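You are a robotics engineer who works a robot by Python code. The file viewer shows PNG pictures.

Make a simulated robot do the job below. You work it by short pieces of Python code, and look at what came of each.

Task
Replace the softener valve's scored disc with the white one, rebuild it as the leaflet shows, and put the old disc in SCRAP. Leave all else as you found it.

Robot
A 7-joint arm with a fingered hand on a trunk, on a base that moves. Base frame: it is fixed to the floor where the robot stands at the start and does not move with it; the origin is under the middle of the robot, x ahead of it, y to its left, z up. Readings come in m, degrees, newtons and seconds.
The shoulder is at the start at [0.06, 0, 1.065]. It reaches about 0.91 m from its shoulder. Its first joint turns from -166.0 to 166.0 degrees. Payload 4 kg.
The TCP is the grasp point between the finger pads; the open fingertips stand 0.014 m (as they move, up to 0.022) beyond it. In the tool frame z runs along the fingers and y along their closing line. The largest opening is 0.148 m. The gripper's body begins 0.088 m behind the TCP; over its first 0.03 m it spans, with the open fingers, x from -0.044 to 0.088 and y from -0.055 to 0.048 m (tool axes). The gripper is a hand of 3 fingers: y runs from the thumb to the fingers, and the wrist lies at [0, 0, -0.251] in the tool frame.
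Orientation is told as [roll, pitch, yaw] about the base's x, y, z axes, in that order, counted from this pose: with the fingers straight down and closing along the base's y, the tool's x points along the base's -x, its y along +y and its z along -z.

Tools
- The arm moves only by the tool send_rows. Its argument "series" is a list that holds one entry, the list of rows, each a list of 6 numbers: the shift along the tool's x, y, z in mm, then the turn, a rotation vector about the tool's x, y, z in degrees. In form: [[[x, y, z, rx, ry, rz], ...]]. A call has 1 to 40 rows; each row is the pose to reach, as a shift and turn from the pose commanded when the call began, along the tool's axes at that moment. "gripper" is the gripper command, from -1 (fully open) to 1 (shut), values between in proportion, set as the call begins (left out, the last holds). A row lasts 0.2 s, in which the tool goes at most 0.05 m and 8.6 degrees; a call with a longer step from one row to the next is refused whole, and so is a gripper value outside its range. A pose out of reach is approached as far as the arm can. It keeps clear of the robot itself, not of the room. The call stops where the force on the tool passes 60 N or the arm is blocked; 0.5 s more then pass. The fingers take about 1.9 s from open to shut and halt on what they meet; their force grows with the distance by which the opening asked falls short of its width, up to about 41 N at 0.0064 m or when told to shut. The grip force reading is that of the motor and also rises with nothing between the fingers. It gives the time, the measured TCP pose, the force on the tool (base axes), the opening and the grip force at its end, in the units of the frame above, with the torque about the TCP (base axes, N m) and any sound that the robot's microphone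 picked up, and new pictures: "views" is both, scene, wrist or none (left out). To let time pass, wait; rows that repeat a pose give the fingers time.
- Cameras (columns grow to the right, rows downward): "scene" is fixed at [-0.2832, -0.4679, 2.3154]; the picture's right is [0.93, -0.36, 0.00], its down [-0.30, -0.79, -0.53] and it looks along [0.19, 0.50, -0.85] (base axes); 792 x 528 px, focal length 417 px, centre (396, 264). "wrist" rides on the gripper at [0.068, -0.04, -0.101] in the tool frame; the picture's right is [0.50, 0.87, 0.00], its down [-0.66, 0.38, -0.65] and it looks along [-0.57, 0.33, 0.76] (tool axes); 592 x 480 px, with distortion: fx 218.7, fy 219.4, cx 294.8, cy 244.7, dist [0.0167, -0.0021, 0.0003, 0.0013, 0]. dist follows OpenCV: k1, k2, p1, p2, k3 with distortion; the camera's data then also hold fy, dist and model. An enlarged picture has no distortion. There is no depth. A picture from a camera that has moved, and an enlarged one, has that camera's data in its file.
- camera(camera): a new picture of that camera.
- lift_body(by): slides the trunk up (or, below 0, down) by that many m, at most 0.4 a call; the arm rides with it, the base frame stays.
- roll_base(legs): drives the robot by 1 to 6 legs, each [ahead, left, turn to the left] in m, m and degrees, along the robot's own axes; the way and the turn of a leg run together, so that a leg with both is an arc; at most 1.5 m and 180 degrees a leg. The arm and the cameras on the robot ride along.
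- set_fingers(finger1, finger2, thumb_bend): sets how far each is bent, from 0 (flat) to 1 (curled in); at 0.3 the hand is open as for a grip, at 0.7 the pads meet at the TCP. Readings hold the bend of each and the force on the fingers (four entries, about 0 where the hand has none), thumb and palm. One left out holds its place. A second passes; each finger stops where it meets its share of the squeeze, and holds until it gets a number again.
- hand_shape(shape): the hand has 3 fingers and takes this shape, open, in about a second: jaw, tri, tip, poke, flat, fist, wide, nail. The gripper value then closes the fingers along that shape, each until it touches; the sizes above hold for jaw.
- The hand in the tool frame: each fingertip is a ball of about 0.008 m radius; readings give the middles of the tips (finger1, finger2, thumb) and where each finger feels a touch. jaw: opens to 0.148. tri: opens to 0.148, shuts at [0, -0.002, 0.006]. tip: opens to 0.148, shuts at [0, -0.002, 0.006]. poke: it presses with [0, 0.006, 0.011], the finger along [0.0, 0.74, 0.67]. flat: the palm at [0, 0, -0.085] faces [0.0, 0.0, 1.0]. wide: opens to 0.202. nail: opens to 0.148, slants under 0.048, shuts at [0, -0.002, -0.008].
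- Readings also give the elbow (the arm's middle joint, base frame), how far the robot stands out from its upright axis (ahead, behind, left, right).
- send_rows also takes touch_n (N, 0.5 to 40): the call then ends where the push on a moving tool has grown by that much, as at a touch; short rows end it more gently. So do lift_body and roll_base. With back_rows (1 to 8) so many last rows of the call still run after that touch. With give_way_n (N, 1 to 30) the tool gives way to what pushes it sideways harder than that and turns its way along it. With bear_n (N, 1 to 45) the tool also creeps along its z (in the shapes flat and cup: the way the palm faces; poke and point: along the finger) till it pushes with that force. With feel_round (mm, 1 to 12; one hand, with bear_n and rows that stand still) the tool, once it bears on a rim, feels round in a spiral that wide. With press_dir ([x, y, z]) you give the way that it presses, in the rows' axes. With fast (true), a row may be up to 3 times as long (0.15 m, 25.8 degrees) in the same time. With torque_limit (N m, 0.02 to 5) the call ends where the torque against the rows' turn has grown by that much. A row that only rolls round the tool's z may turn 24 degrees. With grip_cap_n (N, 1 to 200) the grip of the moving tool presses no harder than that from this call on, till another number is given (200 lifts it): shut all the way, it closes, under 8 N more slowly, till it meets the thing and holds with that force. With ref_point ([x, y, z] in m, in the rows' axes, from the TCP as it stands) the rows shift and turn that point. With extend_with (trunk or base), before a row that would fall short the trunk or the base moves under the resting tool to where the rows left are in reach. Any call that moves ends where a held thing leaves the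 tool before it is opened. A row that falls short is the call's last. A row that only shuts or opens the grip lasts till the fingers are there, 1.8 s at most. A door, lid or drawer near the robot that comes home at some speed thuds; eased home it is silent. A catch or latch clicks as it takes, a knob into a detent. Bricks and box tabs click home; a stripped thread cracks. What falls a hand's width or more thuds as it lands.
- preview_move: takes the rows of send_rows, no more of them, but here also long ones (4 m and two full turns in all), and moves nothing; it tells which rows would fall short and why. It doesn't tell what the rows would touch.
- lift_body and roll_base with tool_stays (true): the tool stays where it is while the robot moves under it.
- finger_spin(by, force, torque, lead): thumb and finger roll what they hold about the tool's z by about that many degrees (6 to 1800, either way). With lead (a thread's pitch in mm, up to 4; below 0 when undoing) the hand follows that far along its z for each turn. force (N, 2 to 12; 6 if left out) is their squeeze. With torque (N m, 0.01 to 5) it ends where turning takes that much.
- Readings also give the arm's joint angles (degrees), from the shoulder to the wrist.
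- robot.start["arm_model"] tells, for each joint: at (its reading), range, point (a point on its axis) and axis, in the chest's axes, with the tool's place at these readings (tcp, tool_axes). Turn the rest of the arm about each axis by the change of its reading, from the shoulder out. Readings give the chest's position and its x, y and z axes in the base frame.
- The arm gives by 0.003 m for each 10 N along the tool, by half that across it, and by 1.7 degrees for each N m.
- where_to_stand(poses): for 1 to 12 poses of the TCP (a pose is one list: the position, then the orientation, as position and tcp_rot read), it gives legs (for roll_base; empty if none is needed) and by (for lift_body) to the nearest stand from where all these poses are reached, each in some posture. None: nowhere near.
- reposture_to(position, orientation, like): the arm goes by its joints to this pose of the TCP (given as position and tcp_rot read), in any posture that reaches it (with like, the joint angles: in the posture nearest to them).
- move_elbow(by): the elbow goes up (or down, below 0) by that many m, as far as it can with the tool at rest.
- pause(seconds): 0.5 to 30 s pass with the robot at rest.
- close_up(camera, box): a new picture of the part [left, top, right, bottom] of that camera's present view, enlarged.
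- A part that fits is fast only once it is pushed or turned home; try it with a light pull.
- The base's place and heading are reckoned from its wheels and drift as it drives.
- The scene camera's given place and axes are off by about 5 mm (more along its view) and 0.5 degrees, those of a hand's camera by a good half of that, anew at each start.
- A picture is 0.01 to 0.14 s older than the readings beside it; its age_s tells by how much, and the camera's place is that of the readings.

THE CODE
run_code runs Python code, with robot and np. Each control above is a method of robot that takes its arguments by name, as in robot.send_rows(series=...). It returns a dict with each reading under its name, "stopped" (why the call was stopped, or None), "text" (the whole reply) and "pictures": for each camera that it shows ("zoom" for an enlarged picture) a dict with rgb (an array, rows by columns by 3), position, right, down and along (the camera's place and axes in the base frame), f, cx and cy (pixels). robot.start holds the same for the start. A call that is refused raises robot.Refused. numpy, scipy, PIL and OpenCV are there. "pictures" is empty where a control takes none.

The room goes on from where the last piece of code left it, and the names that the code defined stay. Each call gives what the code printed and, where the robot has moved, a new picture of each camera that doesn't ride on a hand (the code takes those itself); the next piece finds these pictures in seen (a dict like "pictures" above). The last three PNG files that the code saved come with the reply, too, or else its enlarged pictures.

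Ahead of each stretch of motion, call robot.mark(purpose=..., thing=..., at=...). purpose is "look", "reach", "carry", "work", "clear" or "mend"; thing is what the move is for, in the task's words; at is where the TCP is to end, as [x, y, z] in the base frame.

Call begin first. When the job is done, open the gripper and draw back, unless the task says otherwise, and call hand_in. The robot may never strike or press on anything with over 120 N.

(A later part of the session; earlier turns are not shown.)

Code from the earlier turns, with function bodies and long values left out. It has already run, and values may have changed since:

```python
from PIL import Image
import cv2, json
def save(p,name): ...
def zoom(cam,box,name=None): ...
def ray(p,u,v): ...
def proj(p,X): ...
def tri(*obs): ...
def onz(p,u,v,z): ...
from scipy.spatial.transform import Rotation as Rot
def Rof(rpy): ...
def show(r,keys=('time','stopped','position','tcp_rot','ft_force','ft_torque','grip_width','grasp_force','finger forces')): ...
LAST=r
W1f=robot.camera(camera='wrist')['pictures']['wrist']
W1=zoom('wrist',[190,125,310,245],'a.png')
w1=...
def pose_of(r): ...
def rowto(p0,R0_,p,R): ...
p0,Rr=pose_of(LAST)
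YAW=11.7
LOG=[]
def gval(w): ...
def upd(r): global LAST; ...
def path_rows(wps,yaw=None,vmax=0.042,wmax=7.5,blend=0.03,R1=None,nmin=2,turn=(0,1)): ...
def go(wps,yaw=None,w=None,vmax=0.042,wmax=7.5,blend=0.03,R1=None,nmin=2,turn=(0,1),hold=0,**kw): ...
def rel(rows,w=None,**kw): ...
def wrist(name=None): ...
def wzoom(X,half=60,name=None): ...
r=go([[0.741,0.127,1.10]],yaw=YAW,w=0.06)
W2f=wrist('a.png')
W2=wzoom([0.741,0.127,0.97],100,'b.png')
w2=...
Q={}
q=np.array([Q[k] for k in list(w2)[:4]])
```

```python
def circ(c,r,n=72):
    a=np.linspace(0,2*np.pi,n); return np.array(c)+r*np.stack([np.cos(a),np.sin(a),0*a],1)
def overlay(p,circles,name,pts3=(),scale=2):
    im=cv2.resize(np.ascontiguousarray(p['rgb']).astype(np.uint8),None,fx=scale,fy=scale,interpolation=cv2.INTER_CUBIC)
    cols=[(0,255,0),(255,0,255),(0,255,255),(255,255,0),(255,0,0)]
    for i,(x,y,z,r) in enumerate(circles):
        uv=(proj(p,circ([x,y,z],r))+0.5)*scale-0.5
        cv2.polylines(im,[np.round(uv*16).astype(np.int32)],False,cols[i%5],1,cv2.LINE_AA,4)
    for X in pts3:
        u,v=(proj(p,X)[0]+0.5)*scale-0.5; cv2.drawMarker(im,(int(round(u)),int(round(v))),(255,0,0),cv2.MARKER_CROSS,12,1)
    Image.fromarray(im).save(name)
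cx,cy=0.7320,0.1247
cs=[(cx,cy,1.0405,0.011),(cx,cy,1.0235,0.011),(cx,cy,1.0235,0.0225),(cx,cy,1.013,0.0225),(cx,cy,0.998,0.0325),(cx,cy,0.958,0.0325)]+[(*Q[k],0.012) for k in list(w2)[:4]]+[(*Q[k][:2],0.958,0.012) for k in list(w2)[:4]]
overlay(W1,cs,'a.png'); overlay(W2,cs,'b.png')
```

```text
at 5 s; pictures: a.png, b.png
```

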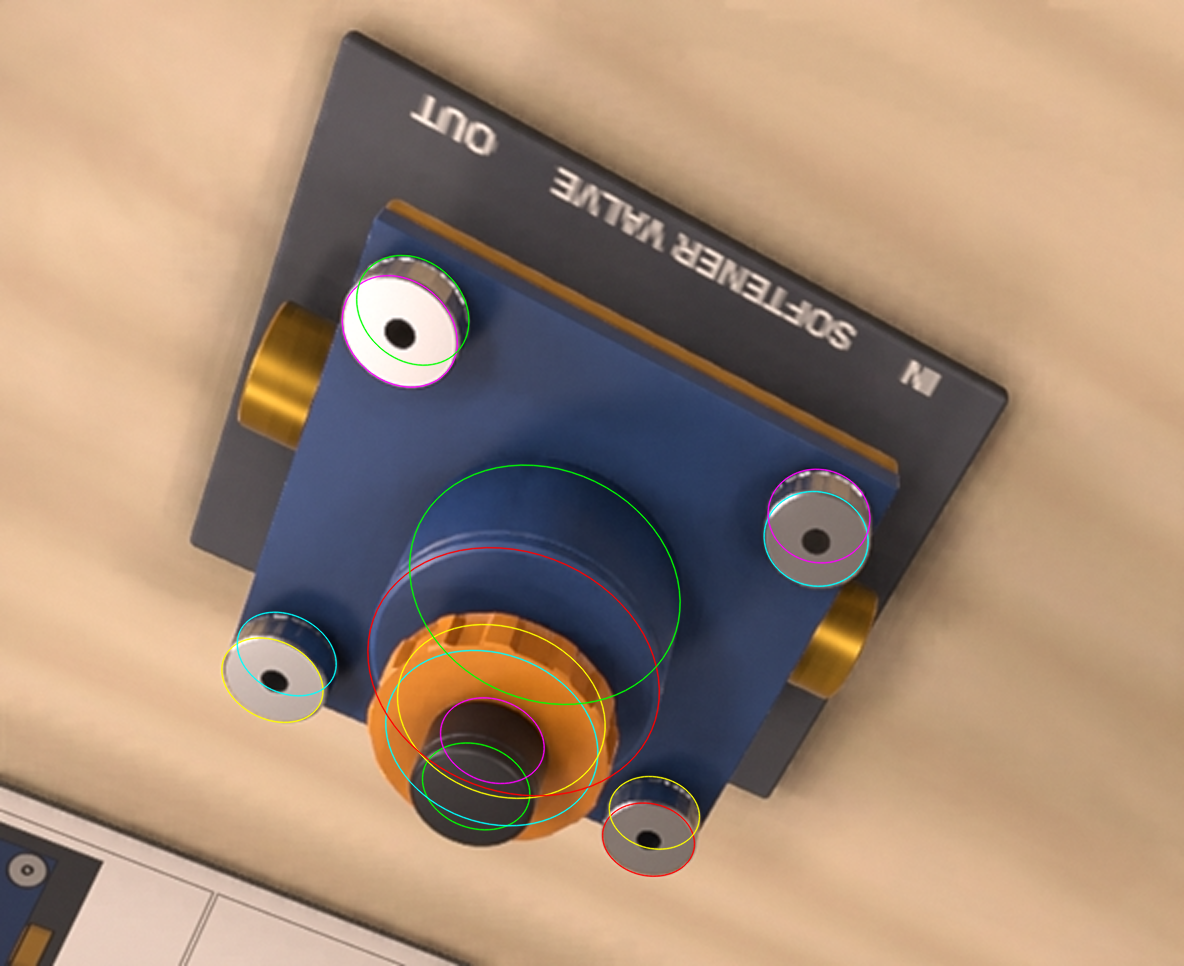

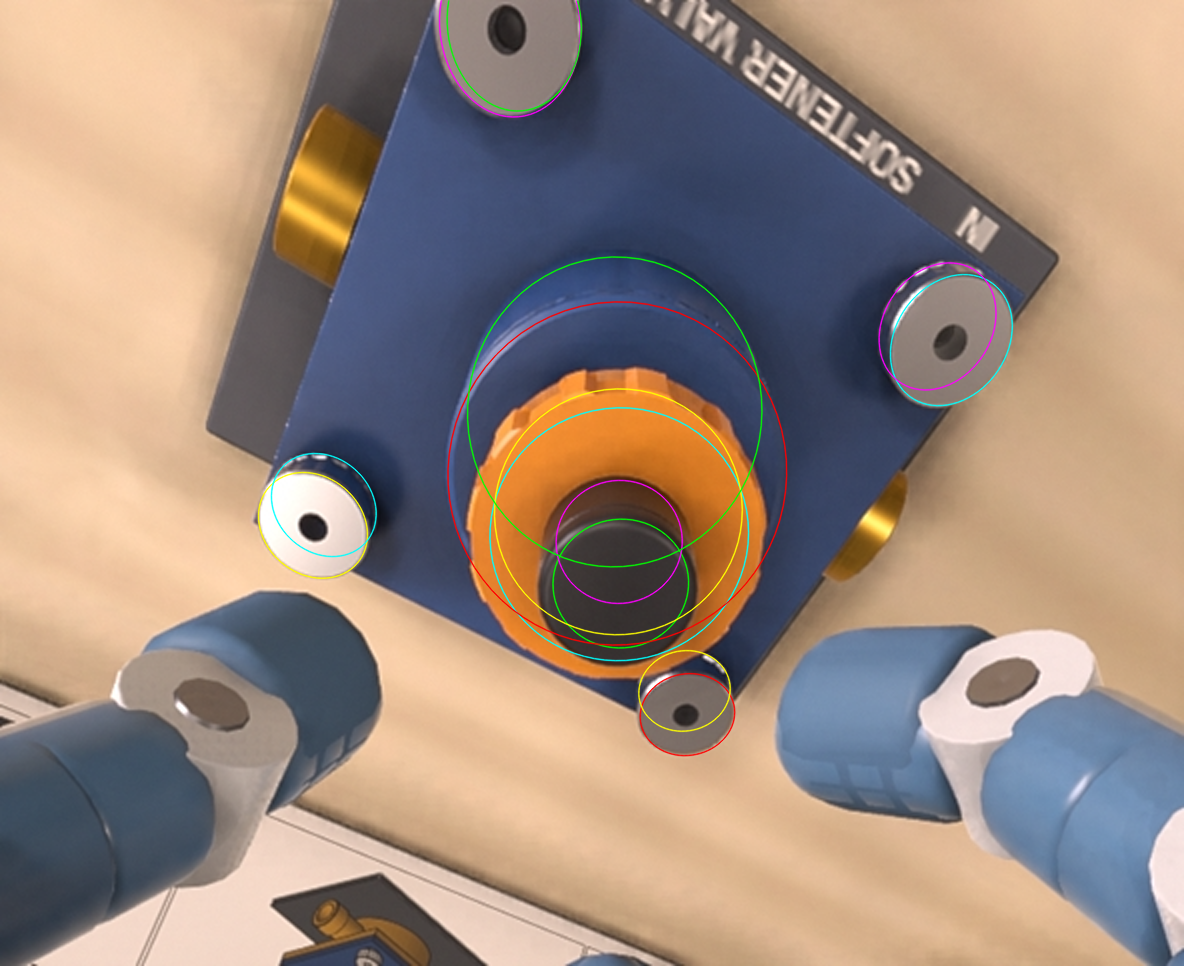

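```python
def chuck(r=None):
    r=r or LAST
    t=np.array(r['fingertips']); A=np.c_[2*t[:,:2],np.ones(3)]; s=np.linalg.solve(A,(t[:,:2]**2).sum(1))
    c=np.r_[s[:2],t[:,2].mean()]; rad=np.sqrt(s[2]+s[0]**2+s[1]**2)
    p,R=pose_of(r); w=p+R@c
    print('chuck tool',c,'dia',round(2*(rad-0.008),4),'world',w,'tips',t.tolist())
    return w,c,2*(rad-0.008)
def off(yaw,dy,dx=0):
    return (Rof([0,0,yaw])@np.array([dx,dy,0]))
AX=np.array([0.7320,0.1247])
tgt=np.r_[AX,1.0415]-off(YAW,-0.002)
robot.mark(purpose='reach',thing='black cap',at=list(tgt))
r=go([tgt+[0,0,0.03],tgt],yaw=YAW,w=0.044,vmax=0.018)
chuck()
W3=wzoom(np.r_[AX,1.03],75,'a.png'); W3f=wrist('b.png')
```

```text
time: 6.6 | stopped: None | position: [0.7318, 0.1256, 1.0402] | tcp_rot: [0.0, 0.0, 11.7] | ft_force: [0.0, 0.4, -0.5] | ft_torque: [0.01, 0.02, 0.0] | grip_width: 0.0438 | grasp_force: 0.1 | finger forces: [0.0, 0.1, 0.0, 0.0, 0.0, 0.0]
chuck tool [ 0.0001 -0.0003  0.006 ] dia 0.0425 world [0.7317 0.1253 1.0342] tips [[0.025, 0.0151, 0.0058], [-0.025, 0.0147, 0.0057], [-0.0006, -0.0295, 0.0065]]
at 7 s; pictures: scene, a.png, b.png
```

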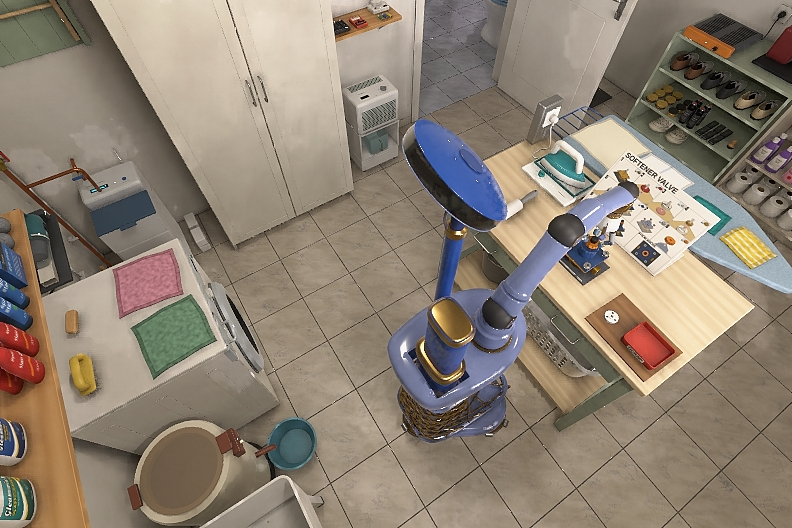

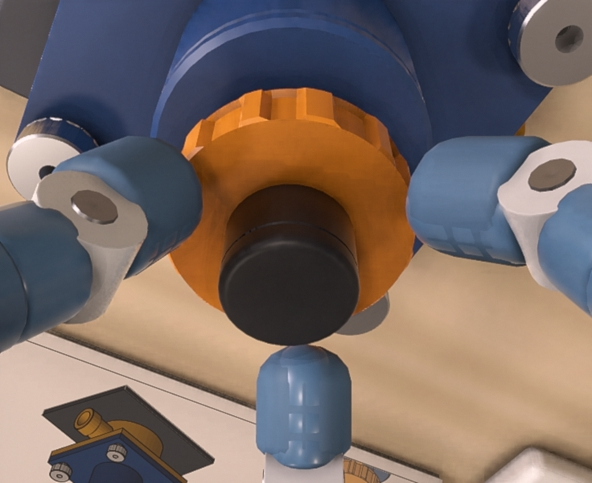

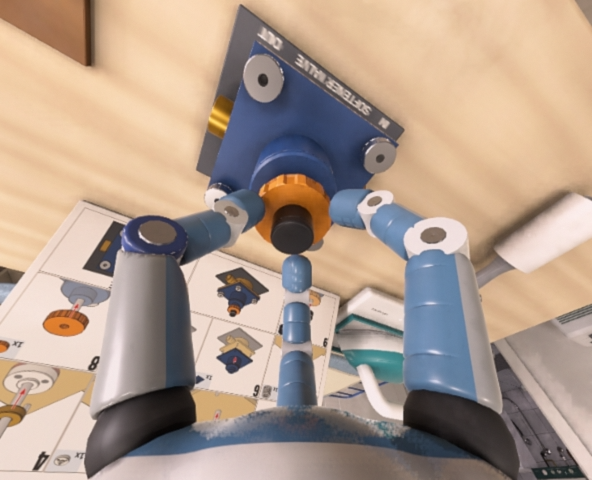

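```python
robot.mark(purpose='reach',thing='black cap',at=[0.7335,0.1237,1.0405])
r=rel([[-1.3,-2.2,0,0,0,0]]*3,gripper=1,grip_cap_n=15)
print(r['text']); chuck()
W4=wzoom(np.r_[AX,1.03],75,'a.png')
```

```text
time: 7.7 | stopped: None | position: [0.733, 0.1228, 1.0408] | tcp_rot: [0.0, 0.0, 11.6] | ft_force: [-0.3, 0.3, 0.9] | ft_torque: [-0.01, 0.0, -0.01] | grip_width: 0.0198 | grasp_force: 3.2 | finger forces: [1.0, 1.5, 0.0, 0.1, 2.0, 0.1]
time: 7.7
position: [0.733, 0.1228, 1.0408]
tcp_rot: [0.0, 0.0, 11.6]
ft_force: [-0.3, 0.3, 0.9]
mean force: [0.12, -0.24, 0.08]
ft_torque: [-0.01, 0.0, -0.01]
grip_width: 0.0198
grasp_force: 3.2
shape: tip
bend: [0.64, 0.63, 0.65]
finger forces: [1.0, 1.5, 0.0, 0.1, 2.0, 0.1]
fingertips: [[0.0162, 0.0104, 0.006], [-0.0184, 0.0092, 0.0071], [0.0, -0.0178, 0.0062]]
touch: [[0.0112, 0.0062, 0.0057], [-0.0126, 0.0072, 0.006], [-0.0014, -0.0119, 0.0062]]
joint angles: [-7.8, 27.7, -3.2, 78.5, 1.5, 73.8, -85.4]
elbow: [0.4259, 0.0342, 1.347]
joints allow a turn about the tool's z of: [290.0, -100.0]
trunk travel left (down, up): [-0.5, 0.09]
robot x, y, heading: [0.1914, -0.0399, 11.5]
stands out: [0.625, 0.344, 0.319, 0.302]
chest position: [0.1883, -0.04, 1.0652]
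chest axes: [[0.9794, 0.2017, -0.0001], [-0.2017, 0.9794, 0.0], [0.0001, 0.0, 1.0]]
chuck tool [-0.0008  0.0014  0.0064] dia 0.0225 world [0.7335 0.1244 1.0344] tips [[0.0162, 0.0104, 0.006], [-0.0184, 0.0092, 0.0071], [0.0, -0.0178, 0.0062]]
at 8 s; pictures: scene, a.png
```

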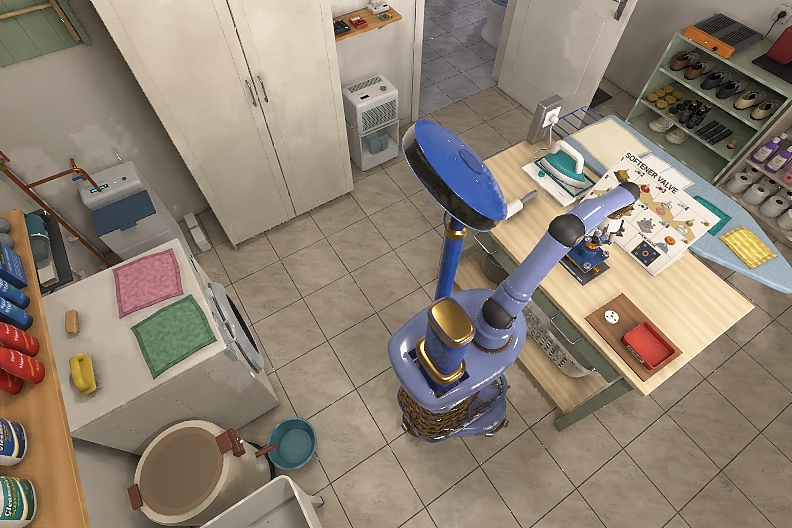

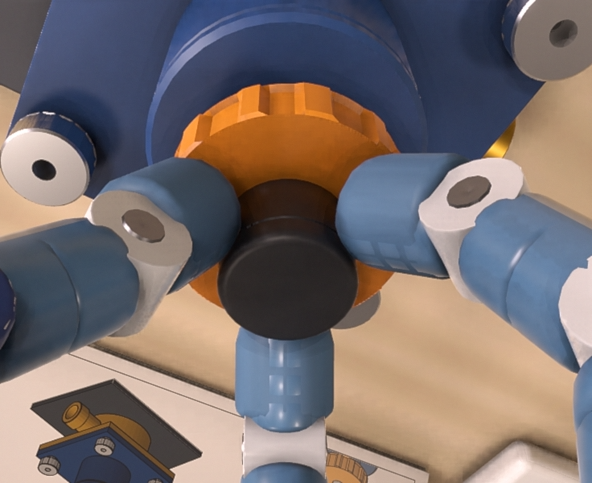

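```python
robot.mark(purpose='work',thing='black cap',at=[0.733,0.123,1.047])
r=rel([[0,0,0,0,0,0]]*2,gripper=1,grip_cap_n=25); chuck()
r=rel([[0,0,-z,0,0,0] for z in (1,2,3,4,5,6)],touch_n=10)
print(r['text']); chuck()
W5=wzoom(np.r_[AX,1.03],75,'a.png')
```

```text
time: 8.6 | stopped: None | position: [0.733, 0.1221, 1.0388] | tcp_rot: [-0.1, 0.0, 11.6] | ft_force: [-1.3, -0.6, -0.1] | ft_torque: [-0.01, -0.03, -0.03] | grip_width: 0.0214 | grasp_force: 25.4 | finger forces: [19.0, 20.7, 0.0, 0.0, 20.9, 0.0]
chuck tool [-0.0007  0.0011  0.0049] dia 0.0183 world [0.7335 0.1233 1.0339] tips [[0.0151, 0.0077, 0.0049], [-0.0153, 0.0101, 0.0047], [0.0004, -0.016, 0.005]]
time: 10.3 | stopped: None | position: [0.734, 0.1229, 1.0462] | tcp_rot: [0.0, 0.0, 11.6] | ft_force: [-0.5, -0.9, 0.2] | ft_torque: [-0.01, 0.0, 0.02] | grip_width: 0.0213 | grasp_force: 17.4 | finger forces: [17.4, 19.7, 0.0, 0.1, 19.9, 0.0]
time: 10.3
position: [0.734, 0.1229, 1.0462]
tcp_rot: [0.0, 0.0, 11.6]
ft_force: [-0.5, -0.9, 0.2]
ft_torque: [-0.01, 0.0, 0.02]
grip_width: 0.0213
grasp_force: 17.4
shape: tip
bend: [0.66, 0.65, 0.64]
finger forces: [17.4, 19.7, 0.0, 0.1, 19.9, 0.0]
fingertips: [[0.0142, 0.0081, 0.0038], [-0.0165, 0.0091, 0.0053], [0.0001, -0.0167, 0.0055]]
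touch: [[0.01, 0.0047, 0.0042], [-0.0122, 0.0069, 0.0049], [-0.0003, -0.0115, 0.0057]]
joint angles: [-7.8, 27.6, -3.1, 77.6, 1.5, 74.8, -85.3]
elbow: [0.4242, 0.0359, 1.3465]
joints allow a turn about the tool's z of: [290.0, -100.0]
trunk travel left (down, up): [-0.5, 0.09]
robot x, y, heading: [0.1914, -0.0399, 11.5]
stands out: [0.625, 0.344, 0.319, 0.302]
chest position: [0.1883, -0.04, 1.0652]
chest axes: [[0.9794, 0.2018, -0.0001], [-0.2018, 0.9794, 0.0], [0.0001, 0.0, 1.0]]
heard: pop
chuck tool [-0.0014  0.0006  0.0049] dia 0.0187 world [0.7353 0.1237 1.0413] tips [[0.0142, 0.0081, 0.0038], [-0.0165, 0.0091, 0.0053], [0.0001, -0.0167, 0.0055]]
at 10 s; pictures: scene, a.png
```

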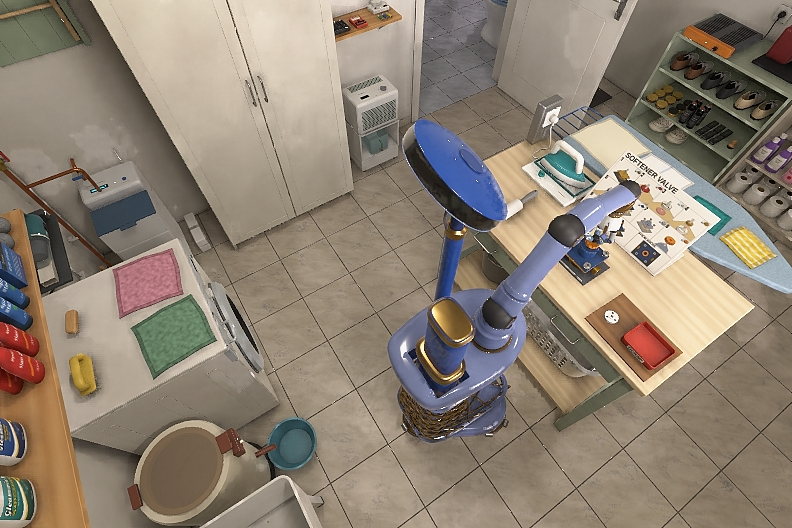

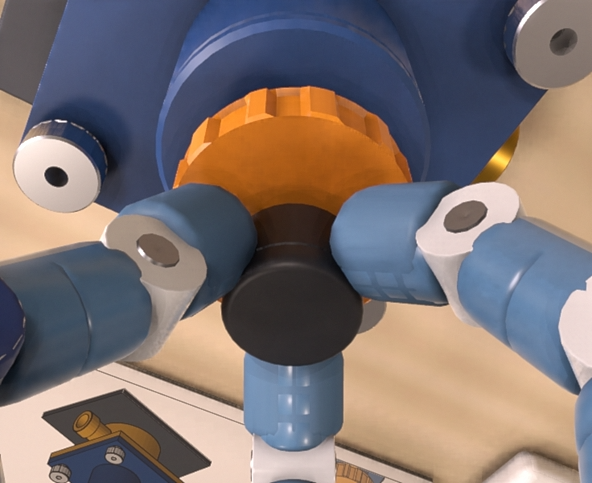

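```python
AX=np.array([0.7335,0.1238]); TH=np.radians(12.1)
N_=np.array([np.cos(TH),np.sin(TH)]); T_=np.array([-np.sin(TH),np.cos(TH)])
def nt(X): d=np.array(X)[:2]-AX; return np.array([d@N_,d@T_])
def W(n,t,z): return np.r_[AX+n*N_+t*T_,z]
for k,(u,v) in dict(e1=(280,65),e2=(400,155),e3=(200,10),board=(172,28),board2=(155,139),roll1=(398,205),roll2=(373,240),iron=(307,261),leaf=(291,266)).items():
    print(k,nt(onz(W1f,u,v,0.884)))
print('board corner',tri((W1f,155,139),(W2f,131,56),(W3f,91,66)))
print('leaf corner',tri((W2f,112,177),(W3f,81,200)))
print('base corner',tri((W1f,220,129),(W2f,256,4.5),(W3f,241,4)))
im=cv2.resize(W1f['rgb'],None,fx=2,fy=2)
for n,t in [(-0.135,x) for x in (0.245,0.175,0.11,0.055,0,-0.055,-0.125)]+[(-0.005,0.215),(-0.06,-0.15)]:
    u,v=proj(W1f,W(n,t,0.884))[0]*2; cv2.circle(im,(int(u),int(v)),8,(255,0,0),2)
Image.fromarray(im).save('a.png')
```

```text
e1 [-0.2115 -0.0314]
e2 [-0.206   0.2459]
e3 [-0.2081 -0.1581]
board [-0.1692 -0.1898]
board2 [ 0.008  -0.1929]
roll1 [-0.1208  0.3311]
roll2 [-0.0098  0.3549]
iron [0.1474 0.2414]
leaf [0.1895 0.2105]
board corner (array([ 0.8187, -0.0787,  0.837 ]), [7.8, 0.5, 8.2])
leaf corner (array([ 0.9589, -0.0364,  0.8928]), [0.2, 0.2])
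base corner (array([0.6791, 0.0224, 0.8904]), [0.4, 1.3, 1.5])
at 10 s; pictures: a.png
```

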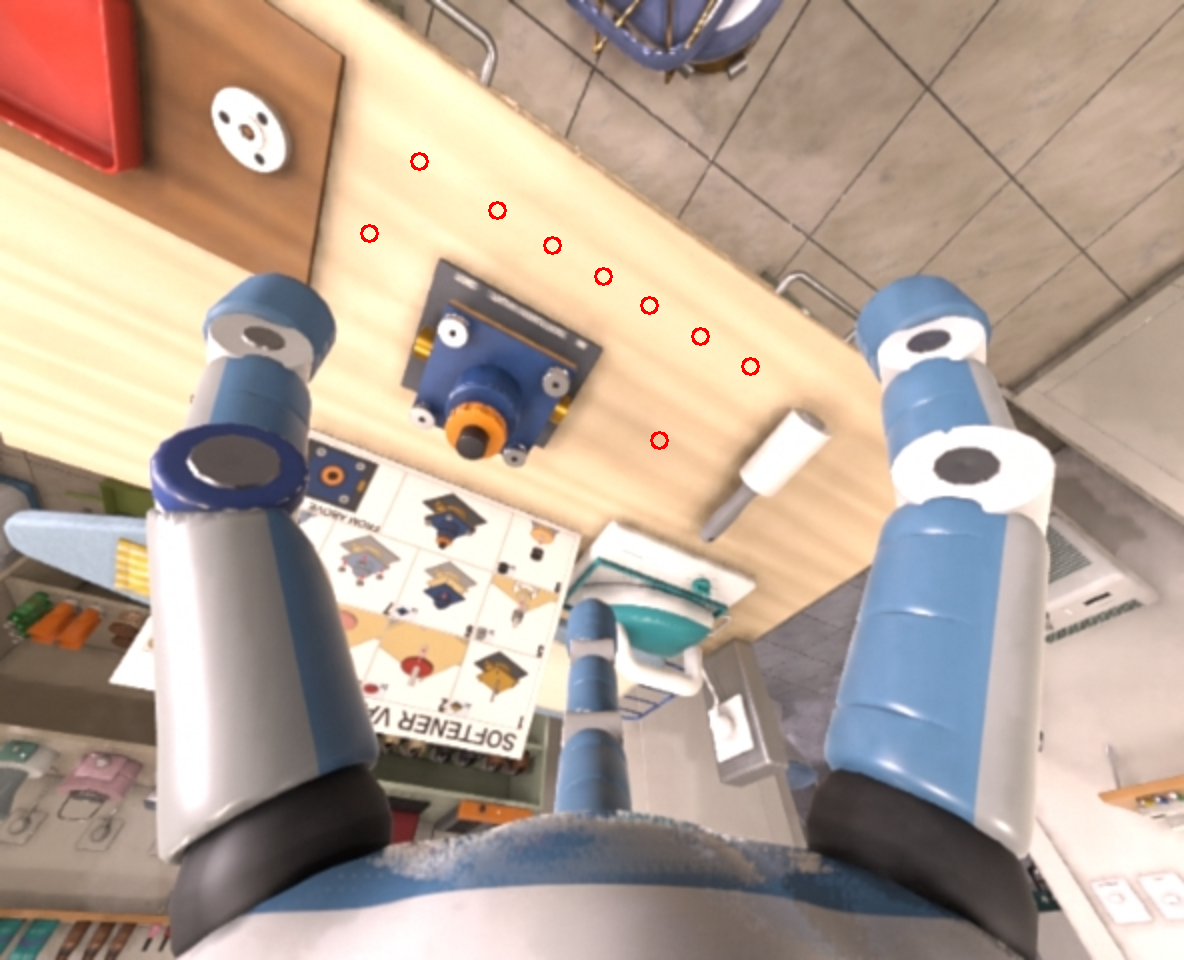

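```python
CMD={'p':np.array([0.7335,0.1226,1.0460]),'R':Rof([0,0,11.6]),'n':3}
def track(r,row=None):
    pm,Rm=pose_of(r)
    if r.get('stopped') or row is None:
        CMD.update(p=pm.copy(),R=Rm,n=1); return
    CMD['p']=CMD['p']+CMD['R']@np.array(row[:3])/1000
    CMD['R']=CMD['R']@Rot.from_rotvec(row[3:],degrees=True).as_matrix()
    inn=pm-CMD['p']
    if np.linalg.norm(r['ft_force'])<2.5:
        CMD['n']+=1; K=max(1/CMD['n'],0.3)
        if np.linalg.norm(inn)>0.004: K=1; CMD['n']=1
        CMD['p']=CMD['p']+K*inn
        CMD['R']=CMD['R']@Rot.from_rotvec(K*Rot.from_matrix(CMD['R'].T@Rm).as_rotvec()).as_matrix()
    print('   innov mm',np.round(inn*1000,1),'cmd',CMD['p'])
def path_rows(wps,yaw=None,vmax=0.042,wmax=7.5,blend=0.03,R1=None,nmin=2,turn=(0,1)):
    p0,Ra=CMD['p'],CMD['R']
    Rb=R1 if R1 is not None else (Rof([0,0,yaw]) if yaw is not None else Ra)
    Ps=[p0]+[np.array(w,float) for w in wps]
    dense=[Ps[0]]
    for i in range(1,len(Ps)-1):
        a,b,c=Ps[i-1],Ps[i],Ps[i+1]
        la,lc=np.linalg.norm(a-b),np.linalg.norm(c-b)
        if la<1e-6 or lc<1e-6: continue
        A=b+(a-b)/la*min(blend,la*0.5); C=b+(c-b)/lc*min(blend,lc*0.5)
        for s in np.linspace(0,1,12): dense.append((1-s)**2*A+2*s*(1-s)*b+s*s*C)
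    dense.append(Ps[-1]); dense=np.array(dense)
    cum=np.r_[0,np.cumsum(np.linalg.norm(np.diff(dense,axis=0),axis=1))]; L=cum[-1]
    rv=Rot.from_matrix(Ra.T@Rb).as_rotvec(degrees=True); ang=np.linalg.norm(rv)
    for n in range(nmin,41):
        t=np.arange(0,n+1)/n
        s=0.3*t+0.7*(0.5-0.5*np.cos(np.pi*t))
        sr=np.clip((s-turn[0])/(turn[1]-turn[0]),0,1)
        if np.max(np.diff(s))*L<=vmax and np.max(np.diff(sr))*ang<=wmax: break
    rows=[]
    for si,sri in zip(s[1:],sr[1:]):
        p=np.array([np.interp(si*L,cum,dense[:,k]) for k in range(3)])
        rows.append([float(x) for x in np.r_[np.round(Ra.T@(p-p0)*1000,3),np.round(rv*sri,3)]])
    return rows
def rel(rows,w=None,**kw):
    if w is not None: kw['gripper']=gval(w)
    rows=[[float(x) for x in q] for q in rows]
    r=upd(robot.send_rows(series=[rows],**kw)); show(r)
    for l in r['text'].split('\n'):
        if l.split(':')[0] not in KNOWN: print('   >>',l)
    track(r,None if ('bear_n' in kw or 'give_way_n' in kw) else rows[-1]); return r
KNOWN={'time','position','tcp_rot','ft_force','ft_torque','grip_width','grasp_force','shape','bend','finger forces','fingertips','touch','joint angles','elbow',"joints allow a turn about the tool's z of",'trunk travel left (down, up)','robot x, y, heading','stands out','chest position','chest axes'}
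def go(wps,yaw=None,w=None,vmax=0.042,wmax=7.5,blend=0.03,R1=None,nmin=2,turn=(0,1),hold=0,**kw):
    rows=path_rows(wps,yaw,vmax,wmax,blend,R1,nmin,turn); rows+= [rows[-1]]*hold
    return rel(rows,w=w,**kw)
def down(mm,step=2,touch=3,**kw):
    n=int(np.ceil(mm/step)); return rel([[0,0,mm*(i+1)/n,0,0,0] for i in range(n)],touch_n=touch,**kw)
def mark(pu,th,at): robot.mark(purpose=pu,thing=th,at=[round(float(x),4) for x in at])
PARK={'cap':W(-0.135,0.24,0)[:2]}
mark('carry','black cap',np.r_[PARK['cap'],0.90])
p=CMD['p']
go([[p[0],p[1],1.095],W(-0.11,0.19,1.06),np.r_[PARK['cap'],0.99],np.r_[PARK['cap'],0.914]],yaw=YAW,blend=0.025)
r=down(24,3,3)
chuck(); Wc=wrist('a.png')
```

```text
time: 13.6 | stopped: None | position: [0.5558, 0.3316, 0.9127] | tcp_rot: [0.0, 0.1, 11.6] | ft_force: [-0.9, 0.3, 0.4] | ft_torque: [0.01, -0.01, -0.02] | grip_width: 0.0214 | grasp_force: 17.4 | finger forces: [14.7, 18.9, 0.0, 0.0, 18.0, 0.1]
   innov mm [ 4.6  1.4 -1.3] cmd [0.5558 0.3316 0.9127]
time: 15.7 | stopped: stopped in row 8: the force on the tool changed by as much as was asked; the commanded pose now lies on the row's line, as far along as the tool got | position: [0.5532, 0.3324, 0.8962] | tcp_rot: [0.0, 0.0, 11.6] | ft_force: [0.2, -0.7, 0.6] | ft_torque: [-0.01, -0.03, 0.0] | grip_width: 0.0221 | grasp_force: 21.5 | finger forces: [16.3, 21.4, 0.0, 0.1, 21.6, 0.0]
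   >> stopped in row 8: the force on the tool changed by as much as was asked; the commanded pose now lies on the row's line, as far along as the tool got
chuck tool [-0.0017  0.      0.005 ] dia 0.0176 world [0.5549 0.3328 0.8912] tips [[0.013, 0.0082, 0.0052], [-0.0156, 0.0095, 0.0042], [0.0001, -0.0167, 0.0055]]
at 16 s; pictures: scene, a.png
```

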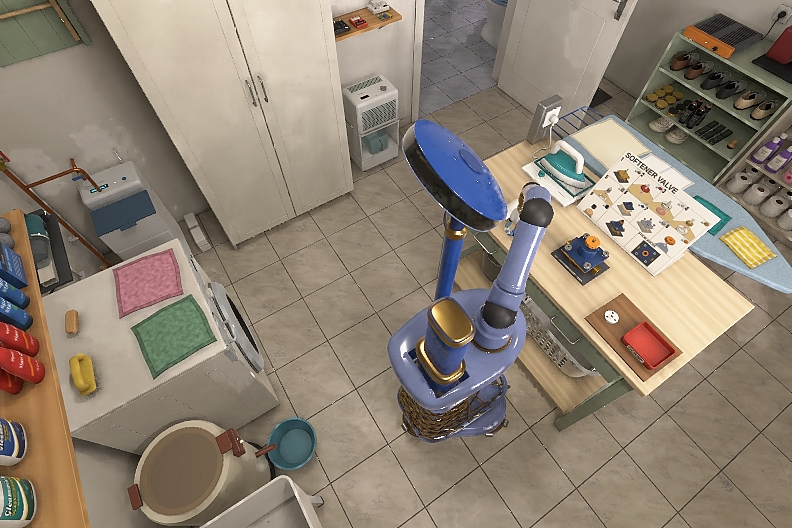

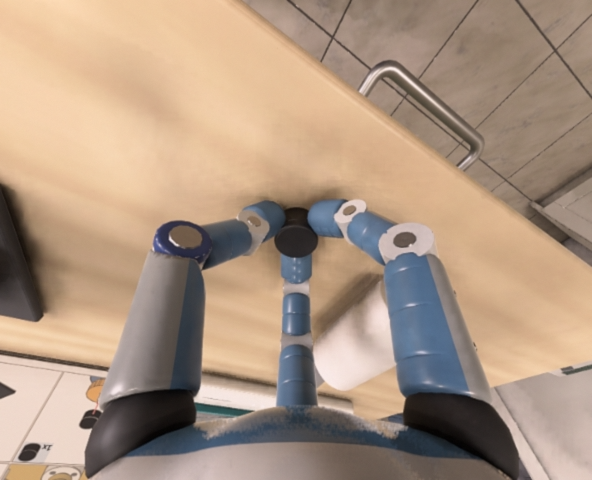

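```python
PARKED={'cap':dict(xy=np.array([0.5545,0.3326]),z=0.8962,yaw=11.6)}
mark('clear','black cap',CMD['p'])
rel([[0]*6],w=0.038)
Wc=wzoom([0.5545,0.3326,0.89],70,'b.png')
mark('reach','orange knob',np.r_[AX,1.026])
p=CMD['p']
go([[p[0],p[1],0.99],W(-0.10,0.17,1.07),W(0,0,1.10),W(0,0,1.062)],yaw=YAW,w=0.072,blend=0.03)
chuck(); W6=wzoom(np.r_[AX,1.0],110,'a.png')
```

```text
time: 16.9 | stopped: None | position: [0.5532, 0.3324, 0.896] | tcp_rot: [0.0, 0.0, 11.6] | ft_force: [-0.1, 0.3, 0.1] | ft_torque: [0.0, -0.06, 0.02] | grip_width: 0.0385 | grasp_force: 0.1 | finger forces: [0.1, 0.1, 0.0, 0.0, 0.0, 0.1]
   >> mean force: [0.0, -0.23, 0.71]
   innov mm [ 0.   0.  -0.2] cmd [0.5532 0.3324 0.8961]
time: 20.3 | stopped: None | position: [0.7334, 0.1236, 1.0616] | tcp_rot: [0.0, 0.1, 11.7] | ft_force: [-0.6, -0.5, 0.4] | ft_torque: [-0.03, 0.02, -0.03] | grip_width: 0.0714 | grasp_force: 0.1 | finger forces: [0.0, 0.0, 0.0, 0.0, 0.0, 0.0]
   innov mm [-0.1 -0.2 -0.4] cmd [0.7335 0.1237 1.0619]
chuck tool [-0.0002  0.0009  0.0059] dia 0.0709 world [0.7334 0.1245 1.0557] tips [[0.0378, 0.0219, 0.0049], [-0.038, 0.0224, 0.007], [0.0003, -0.0426, 0.0059]]
at 20 s; pictures: scene, b.png, a.png
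```

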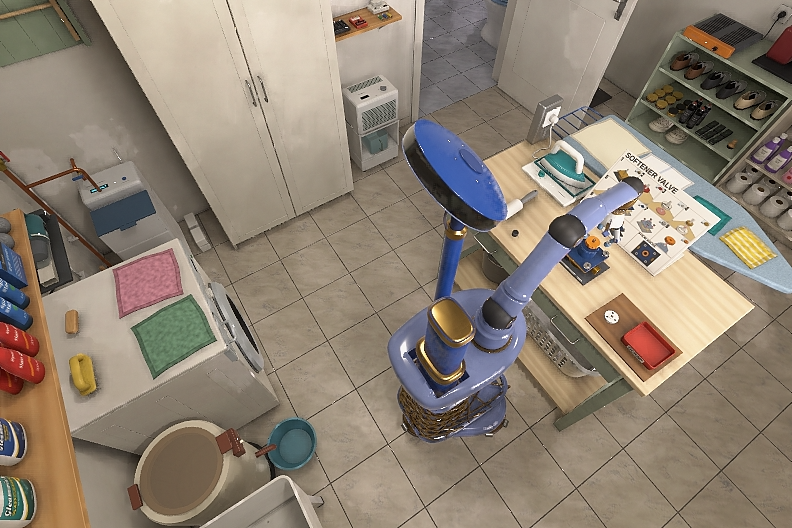

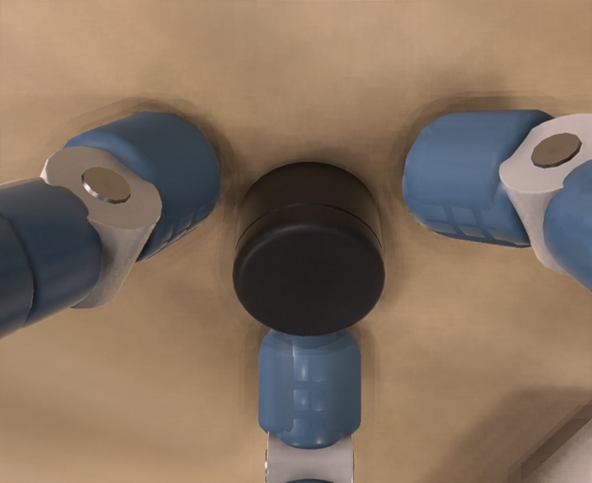

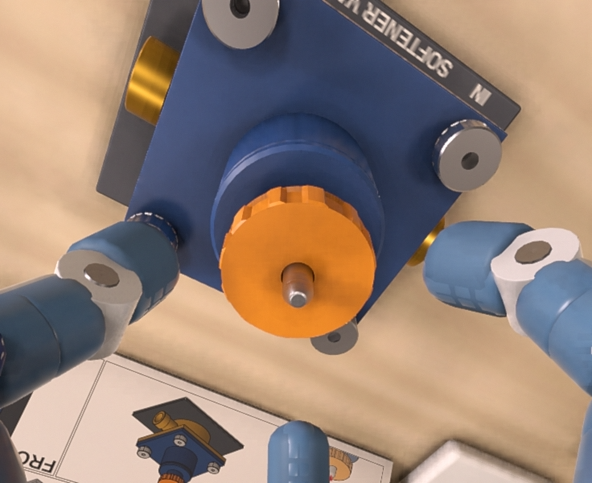

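```python
W6c=wzoom(np.r_[AX,1.022],45)
cs=[(*AX,1.0235,0.026),(*AX,1.0115,0.026),(*AX,1.0235,0.005),(*AX,1.036,0.002)]
overlay(W6c,cs,'a.png')
```

```text
at 20 s; pictures: a.png
```

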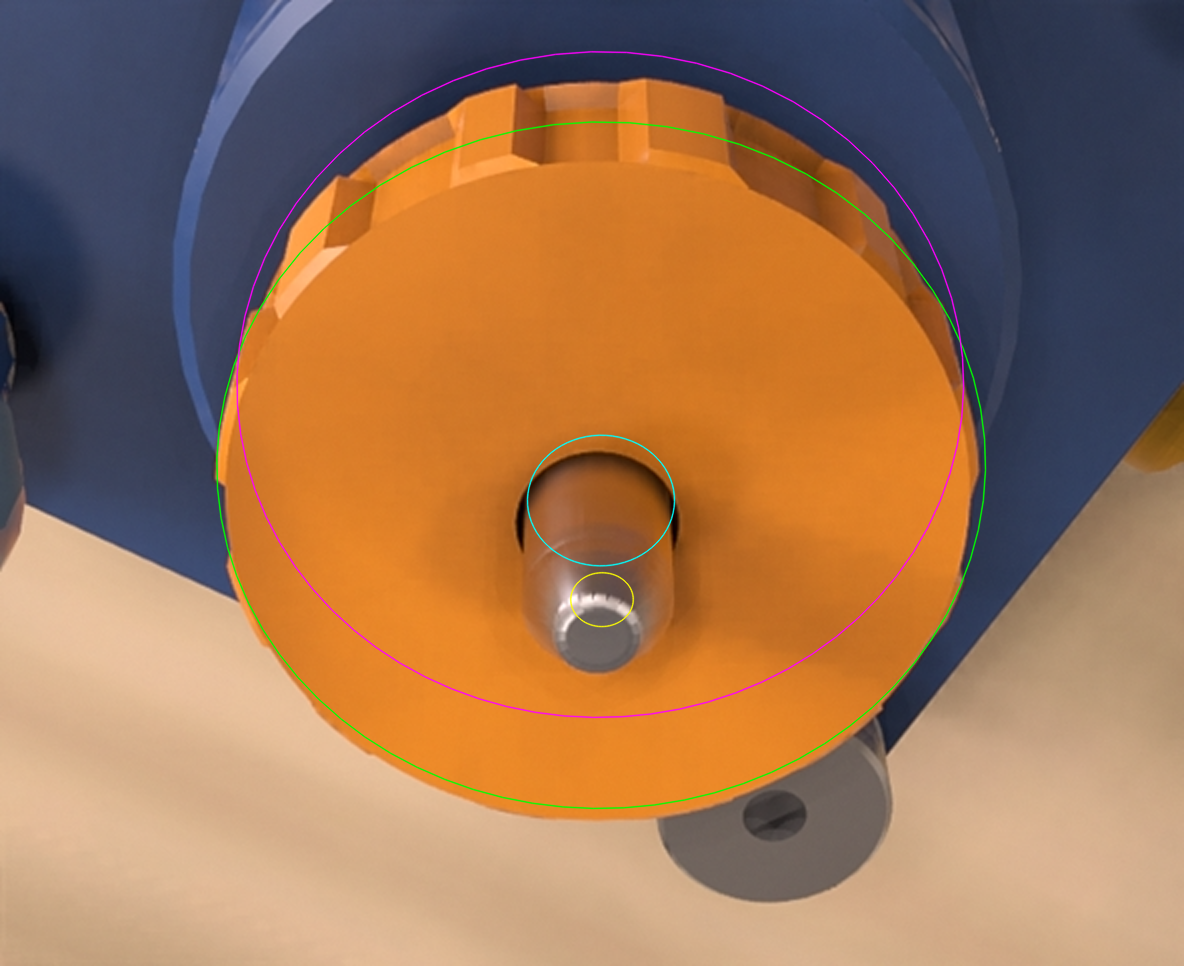

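```python
mark('reach','orange knob',np.r_[AX,1.025])
go([np.r_[AX,1.025]],yaw=YAW,vmax=0.016,w=0.064)
rel([[0]*6]*2,gripper=1,grip_cap_n=15); chuck()
K1=wzoom(np.r_[AX,1.02],80,'a.png'); K1f=wrist()
```

```text
time: 21.5 | stopped: None | position: [0.7333, 0.1216, 1.0258] | tcp_rot: [0.0, 0.0, 11.6] | ft_force: [-0.4, 0.2, 0.4] | ft_torque: [-0.01, -0.03, -0.01] | grip_width: 0.0634 | grasp_force: 0.0 | finger forces: [0.1, 0.0, 0.0, 0.1, 0.0, 0.0]
   innov mm [-0.2 -2.2  0.8] cmd [0.7334 0.1231 1.0252]
time: 22.9 | stopped: None | position: [0.7336, 0.1217, 1.0256] | tcp_rot: [0.0, 0.0, 11.6] | ft_force: [0.9, -0.7, -0.5] | ft_torque: [-0.03, -0.02, 0.03] | grip_width: 0.0454 | grasp_force: 14.6 | finger forces: [12.1, 14.2, 0.0, 0.1, 13.6, 0.0]
   >> mean force: [0.3, 0.07, 0.26]
   innov mm [ 0.2 -1.4  0.4] cmd [0.7335 0.1227 1.0253]
chuck tool [-0.0012  0.0001  0.006 ] dia 0.0433 world [0.7347 0.122  1.0196] tips [[0.0251, 0.0138, 0.0052], [-0.0264, 0.0157, 0.0064], [0.0001, -0.0295, 0.0064]]
at 23 s; pictures: scene, a.png
```

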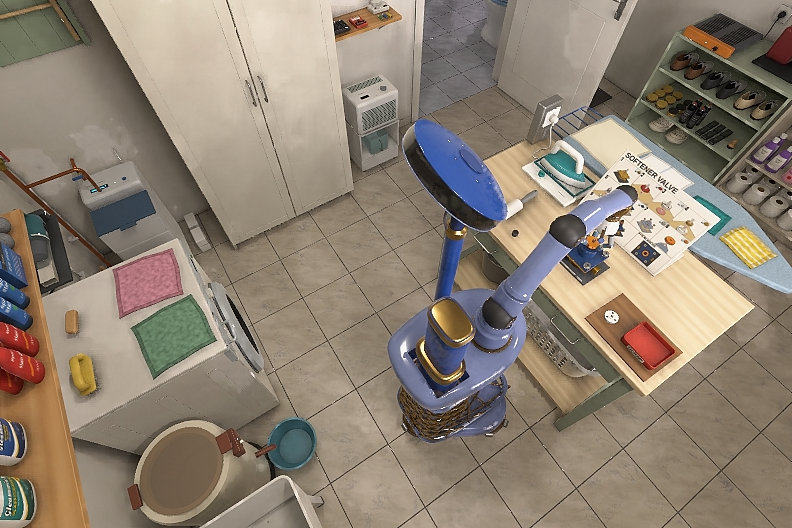

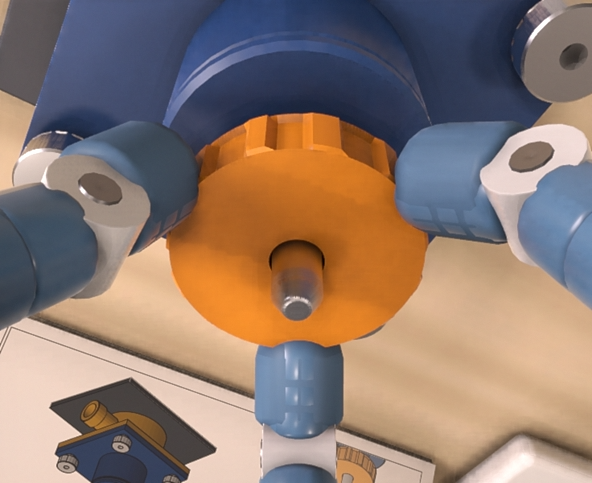

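```python
def resid(p,X,u,v):
    uv=proj(p,X)[0]; d=(np.array(X)-p['position'])@p['along']
    return np.round((np.array([u,v])-uv)*d/p['f']*1000,1)
for nm,p,k,uv in [('W3',W3,'nut_in_near',(569,38)),('W4',W4,'nut_in_near',(563,33)),('W4',W4,'nut_out_far',(43.5,169)),('W5',W5,'nut_in_near',(563,41)),('W5',W5,'nut_out_far',(56,176)),('W6',W6,'nut_in_near',(469,160)),('W6',W6,'nut_out_near',(240,5)),('W6',W6,'nut_in_far',(335,337)),('K1',K1,'nut_in_near',(573,56))]:
    print(nm,k,resid(p,Q[k],*uv),p['tcp'][0])
print(tri((W6,298,298),(K1,297,307)))
KNOB_GRIP=dict(p=np.array(LAST['position']),chuck=chuck()[1])
mark('work','orange knob',np.r_[AX,1.06])
r=rel([[0,0,-z,0,0,0] for z in (2,5,9,14,19,24,29,34)],touch_n=12)
K2=wzoom(np.r_[AX,1.04],80,'a.png')
```

```text
W3 nut_in_near [-2.4  1.9] [0.7318 0.1256 1.0402]
W4 nut_in_near [-2.3  0.9] [0.733  0.1228 1.0408]
W4 nut_out_far [-1.1  0. ] [0.733  0.1228 1.0408]
W5 nut_in_near [-1.1  0.4] [0.734  0.1229 1.0462]
W5 nut_out_far [-0.1 -0. ] [0.734  0.1229 1.0462]
W6 nut_in_near [-2.6  1.4] [0.7334 0.1236 1.0616]
W6 nut_out_near [-1.6  1.9] [0.7334 0.1236 1.0616]
W6 nut_in_far [-1.7  0.7] [0.7334 0.1236 1.0616]
K1 nut_in_near [-2.5  1.8] [0.7336 0.1217 1.0256]
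(array([0.7332, 0.1233, 1.0401]), [0.0, 0.0])
chuck tool [-0.0012  0.0001  0.006 ] dia 0.0433 world [0.7347 0.122  1.0196] tips [[0.0251, 0.0138, 0.0052], [-0.0264, 0.0157, 0.0064], [0.0001, -0.0295, 0.0064]]
time: 25.0 | stopped: None | position: [0.7321, 0.124, 1.0599] | tcp_rot: [0.0, 0.0, 11.6] | ft_force: [-0.1, 0.2, 0.0] | ft_torque: [0.0, 0.01, 0.01] | grip_width: 0.0451 | grasp_force: 15.0 | finger forces: [12.4, 15.5, 0.0, 0.1, 14.5, 0.0]
   innov mm [-1.4  1.3  0.6] cmd [0.7331 0.1231 1.0595]
at 25 s; pictures: scene, a.png
```

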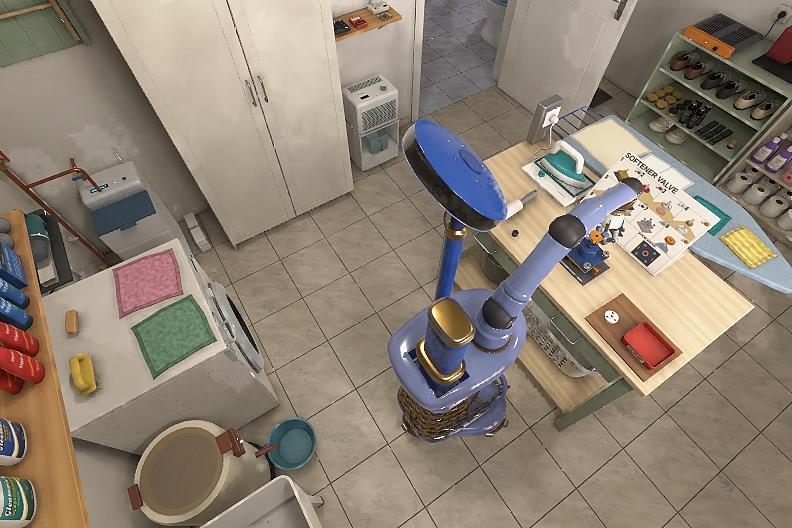

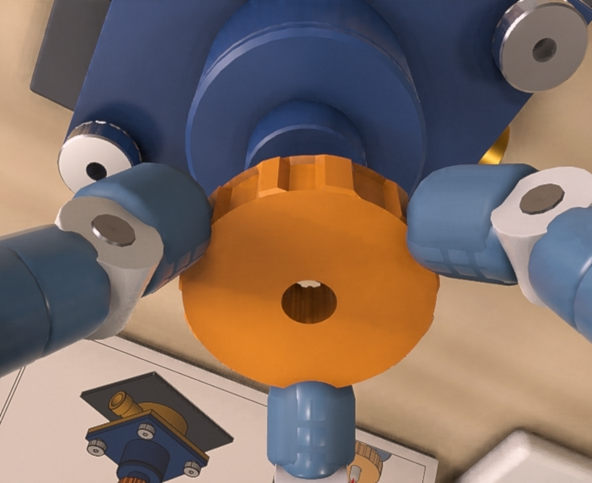

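```python
PARK['knob']=W(-0.135,0.168,0)[:2]
mark('carry','orange knob',np.r_[PARK['knob'],0.894])
p=CMD['p']
go([[p[0],p[1],1.085],W(-0.11,0.14,1.06),np.r_[PARK['knob'],0.99],np.r_[PARK['knob'],0.903]],yaw=YAW,blend=0.025)
r=down(14,2,3)
c=chuck()
PARKED['knob']=dict(xy=c[0][:2],z=LAST['position'][2],yaw=11.6,tcp=np.array(LAST['position']))
Wc=wzoom(c[0],90,'a.png')
```

```text
time: 27.9 | stopped: None | position: [0.5663, 0.2607, 0.9018] | tcp_rot: [0.0, 0.0, 11.7] | ft_force: [-0.5, 0.7, -0.7] | ft_torque: [0.01, 0.01, 0.02] | grip_width: 0.0453 | grasp_force: 15.2 | finger forces: [11.9, 15.8, 0.0, 0.0, 14.9, 0.1]
   innov mm [ 0.   0.9 -1.2] cmd [0.5663 0.26   0.9026]
time: 29.5 | stopped: stopped in row 6: the force on the tool changed by as much as was asked; the commanded pose now lies on the row's line, as far along as the tool got | position: [0.568, 0.2593, 0.8969] | tcp_rot: [-0.1, -0.1, 11.6] | ft_force: [0.3, 0.0, 0.4] | ft_torque: [-0.03, -0.07, -0.01] | grip_width: 0.0457 | grasp_force: 15.1 | finger forces: [12.4, 15.7, 0.0, 0.0, 15.7, 0.0]
   >> stopped in row 6: the force on the tool changed by as much as was asked; the commanded pose now lies on the row's line, as far along as the tool got
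chuck tool [-0.0015 -0.0003  0.0057] dia 0.0426 world [0.5695 0.2593 0.8912] tips [[0.0241, 0.014, 0.0052], [-0.0267, 0.0146, 0.0056], [0.0001, -0.0295, 0.0064]]
at 29 s; pictures: scene, a.png
```

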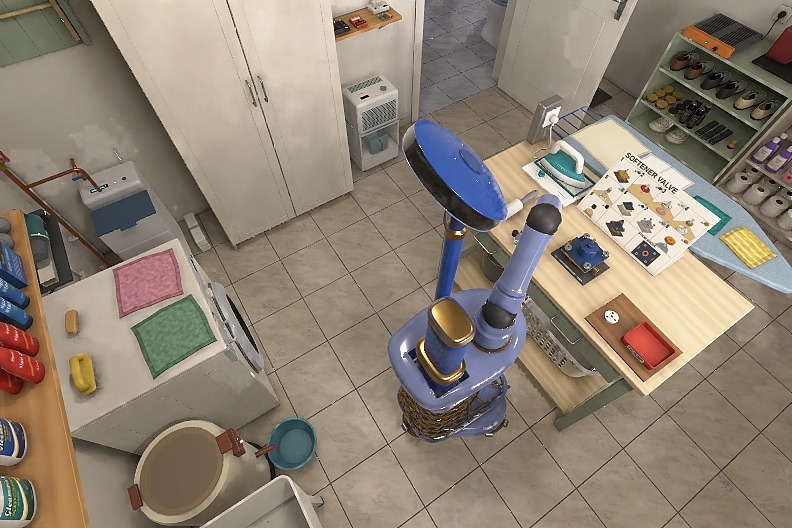

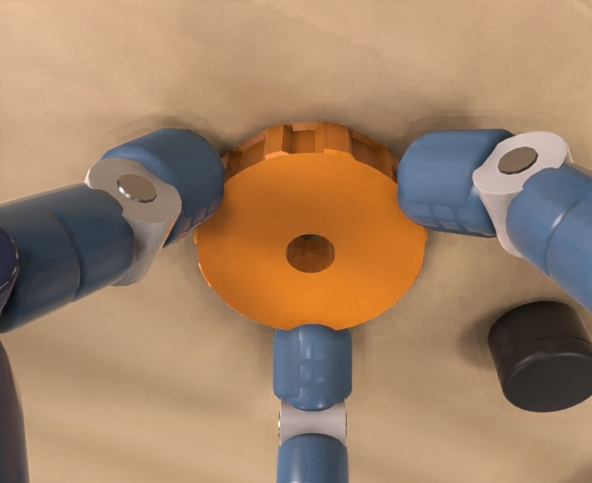

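```python
AX=np.array([0.7342,0.1232]); TH=np.radians(12.15)
N_=np.array([np.cos(TH),np.sin(TH)]); T_=np.array([-np.sin(TH),np.cos(TH)])
a=0.0495
NUT={'in_near':W(-a,a,0)[:2],'out_near':W(-a,-a,0)[:2],'in_far':W(a,a,0)[:2],'out_far':W(a,-a,0)[:2]}
NYAW={'in_near':12.15-15,'out_near':12.15-45,'in_far':12.15+15,'out_far':12.15+45}
mark('clear','orange knob',CMD['p'])
rel([[0]*6],w=0.060)
Wc=wzoom(np.r_[PARKED['knob']['xy'],0.89],90); PARKED['knob']['pic']=Wc
k='in_near'
mark('reach','cover nut',np.r_[NUT[k],0.974])
p=CMD['p']
go([[p[0],p[1],0.975],np.r_[NUT[k]+0.03*T_-0.03*N_,1.025],np.r_[NUT[k],1.02],np.r_[NUT[k],0.992]],yaw=NYAW[k],w=0.036,blend=0.03,vmax=0.035)
chuck(); N1=wzoom(np.r_[NUT[k],0.97],100); N1f=wrist('b.png')
overlay(N1,[(*NUT[k],0.970,0.012),(*NUT[k],0.958,0.012)],'a.png')
```

```text
time: 30.6 | stopped: None | position: [0.568, 0.2593, 0.8966] | tcp_rot: [0.0, 0.0, 11.7] | ft_force: [-0.3, -0.6, -0.3] | ft_torque: [0.01, 0.0, 0.03] | grip_width: 0.0592 | grasp_force: 0.1 | finger forces: [0.1, 0.0, 0.1, 0.0, 0.0, 0.1]
   >> mean force: [-0.02, -0.04, 0.93]
   innov mm [ 0.   0.  -0.3] cmd [0.568  0.2593 0.8967]
time: 33.1 | stopped: None | position: [0.6736, 0.1605, 0.9936] | tcp_rot: [0.0, 0.1, -2.5] | ft_force: [-0.8, 0.2, 0.1] | ft_torque: [0.04, 0.01, -0.04] | grip_width: 0.0357 | grasp_force: 0.0 | finger forces: [0.0, 0.0, 0.0, 0.0, 0.0, 0.1]
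   innov mm [-1.8 -0.7  1.6] cmd [0.6748 0.1609 0.9925]
chuck tool [0.0004 0.0005 0.0062] dia 0.036 world [0.6732 0.161  0.9874] tips [[0.023, 0.0133, 0.0061], [-0.0223, 0.0131, 0.0062], [0.0001, -0.0255, 0.0062]]
at 33 s; pictures: scene, b.png, a.png
```

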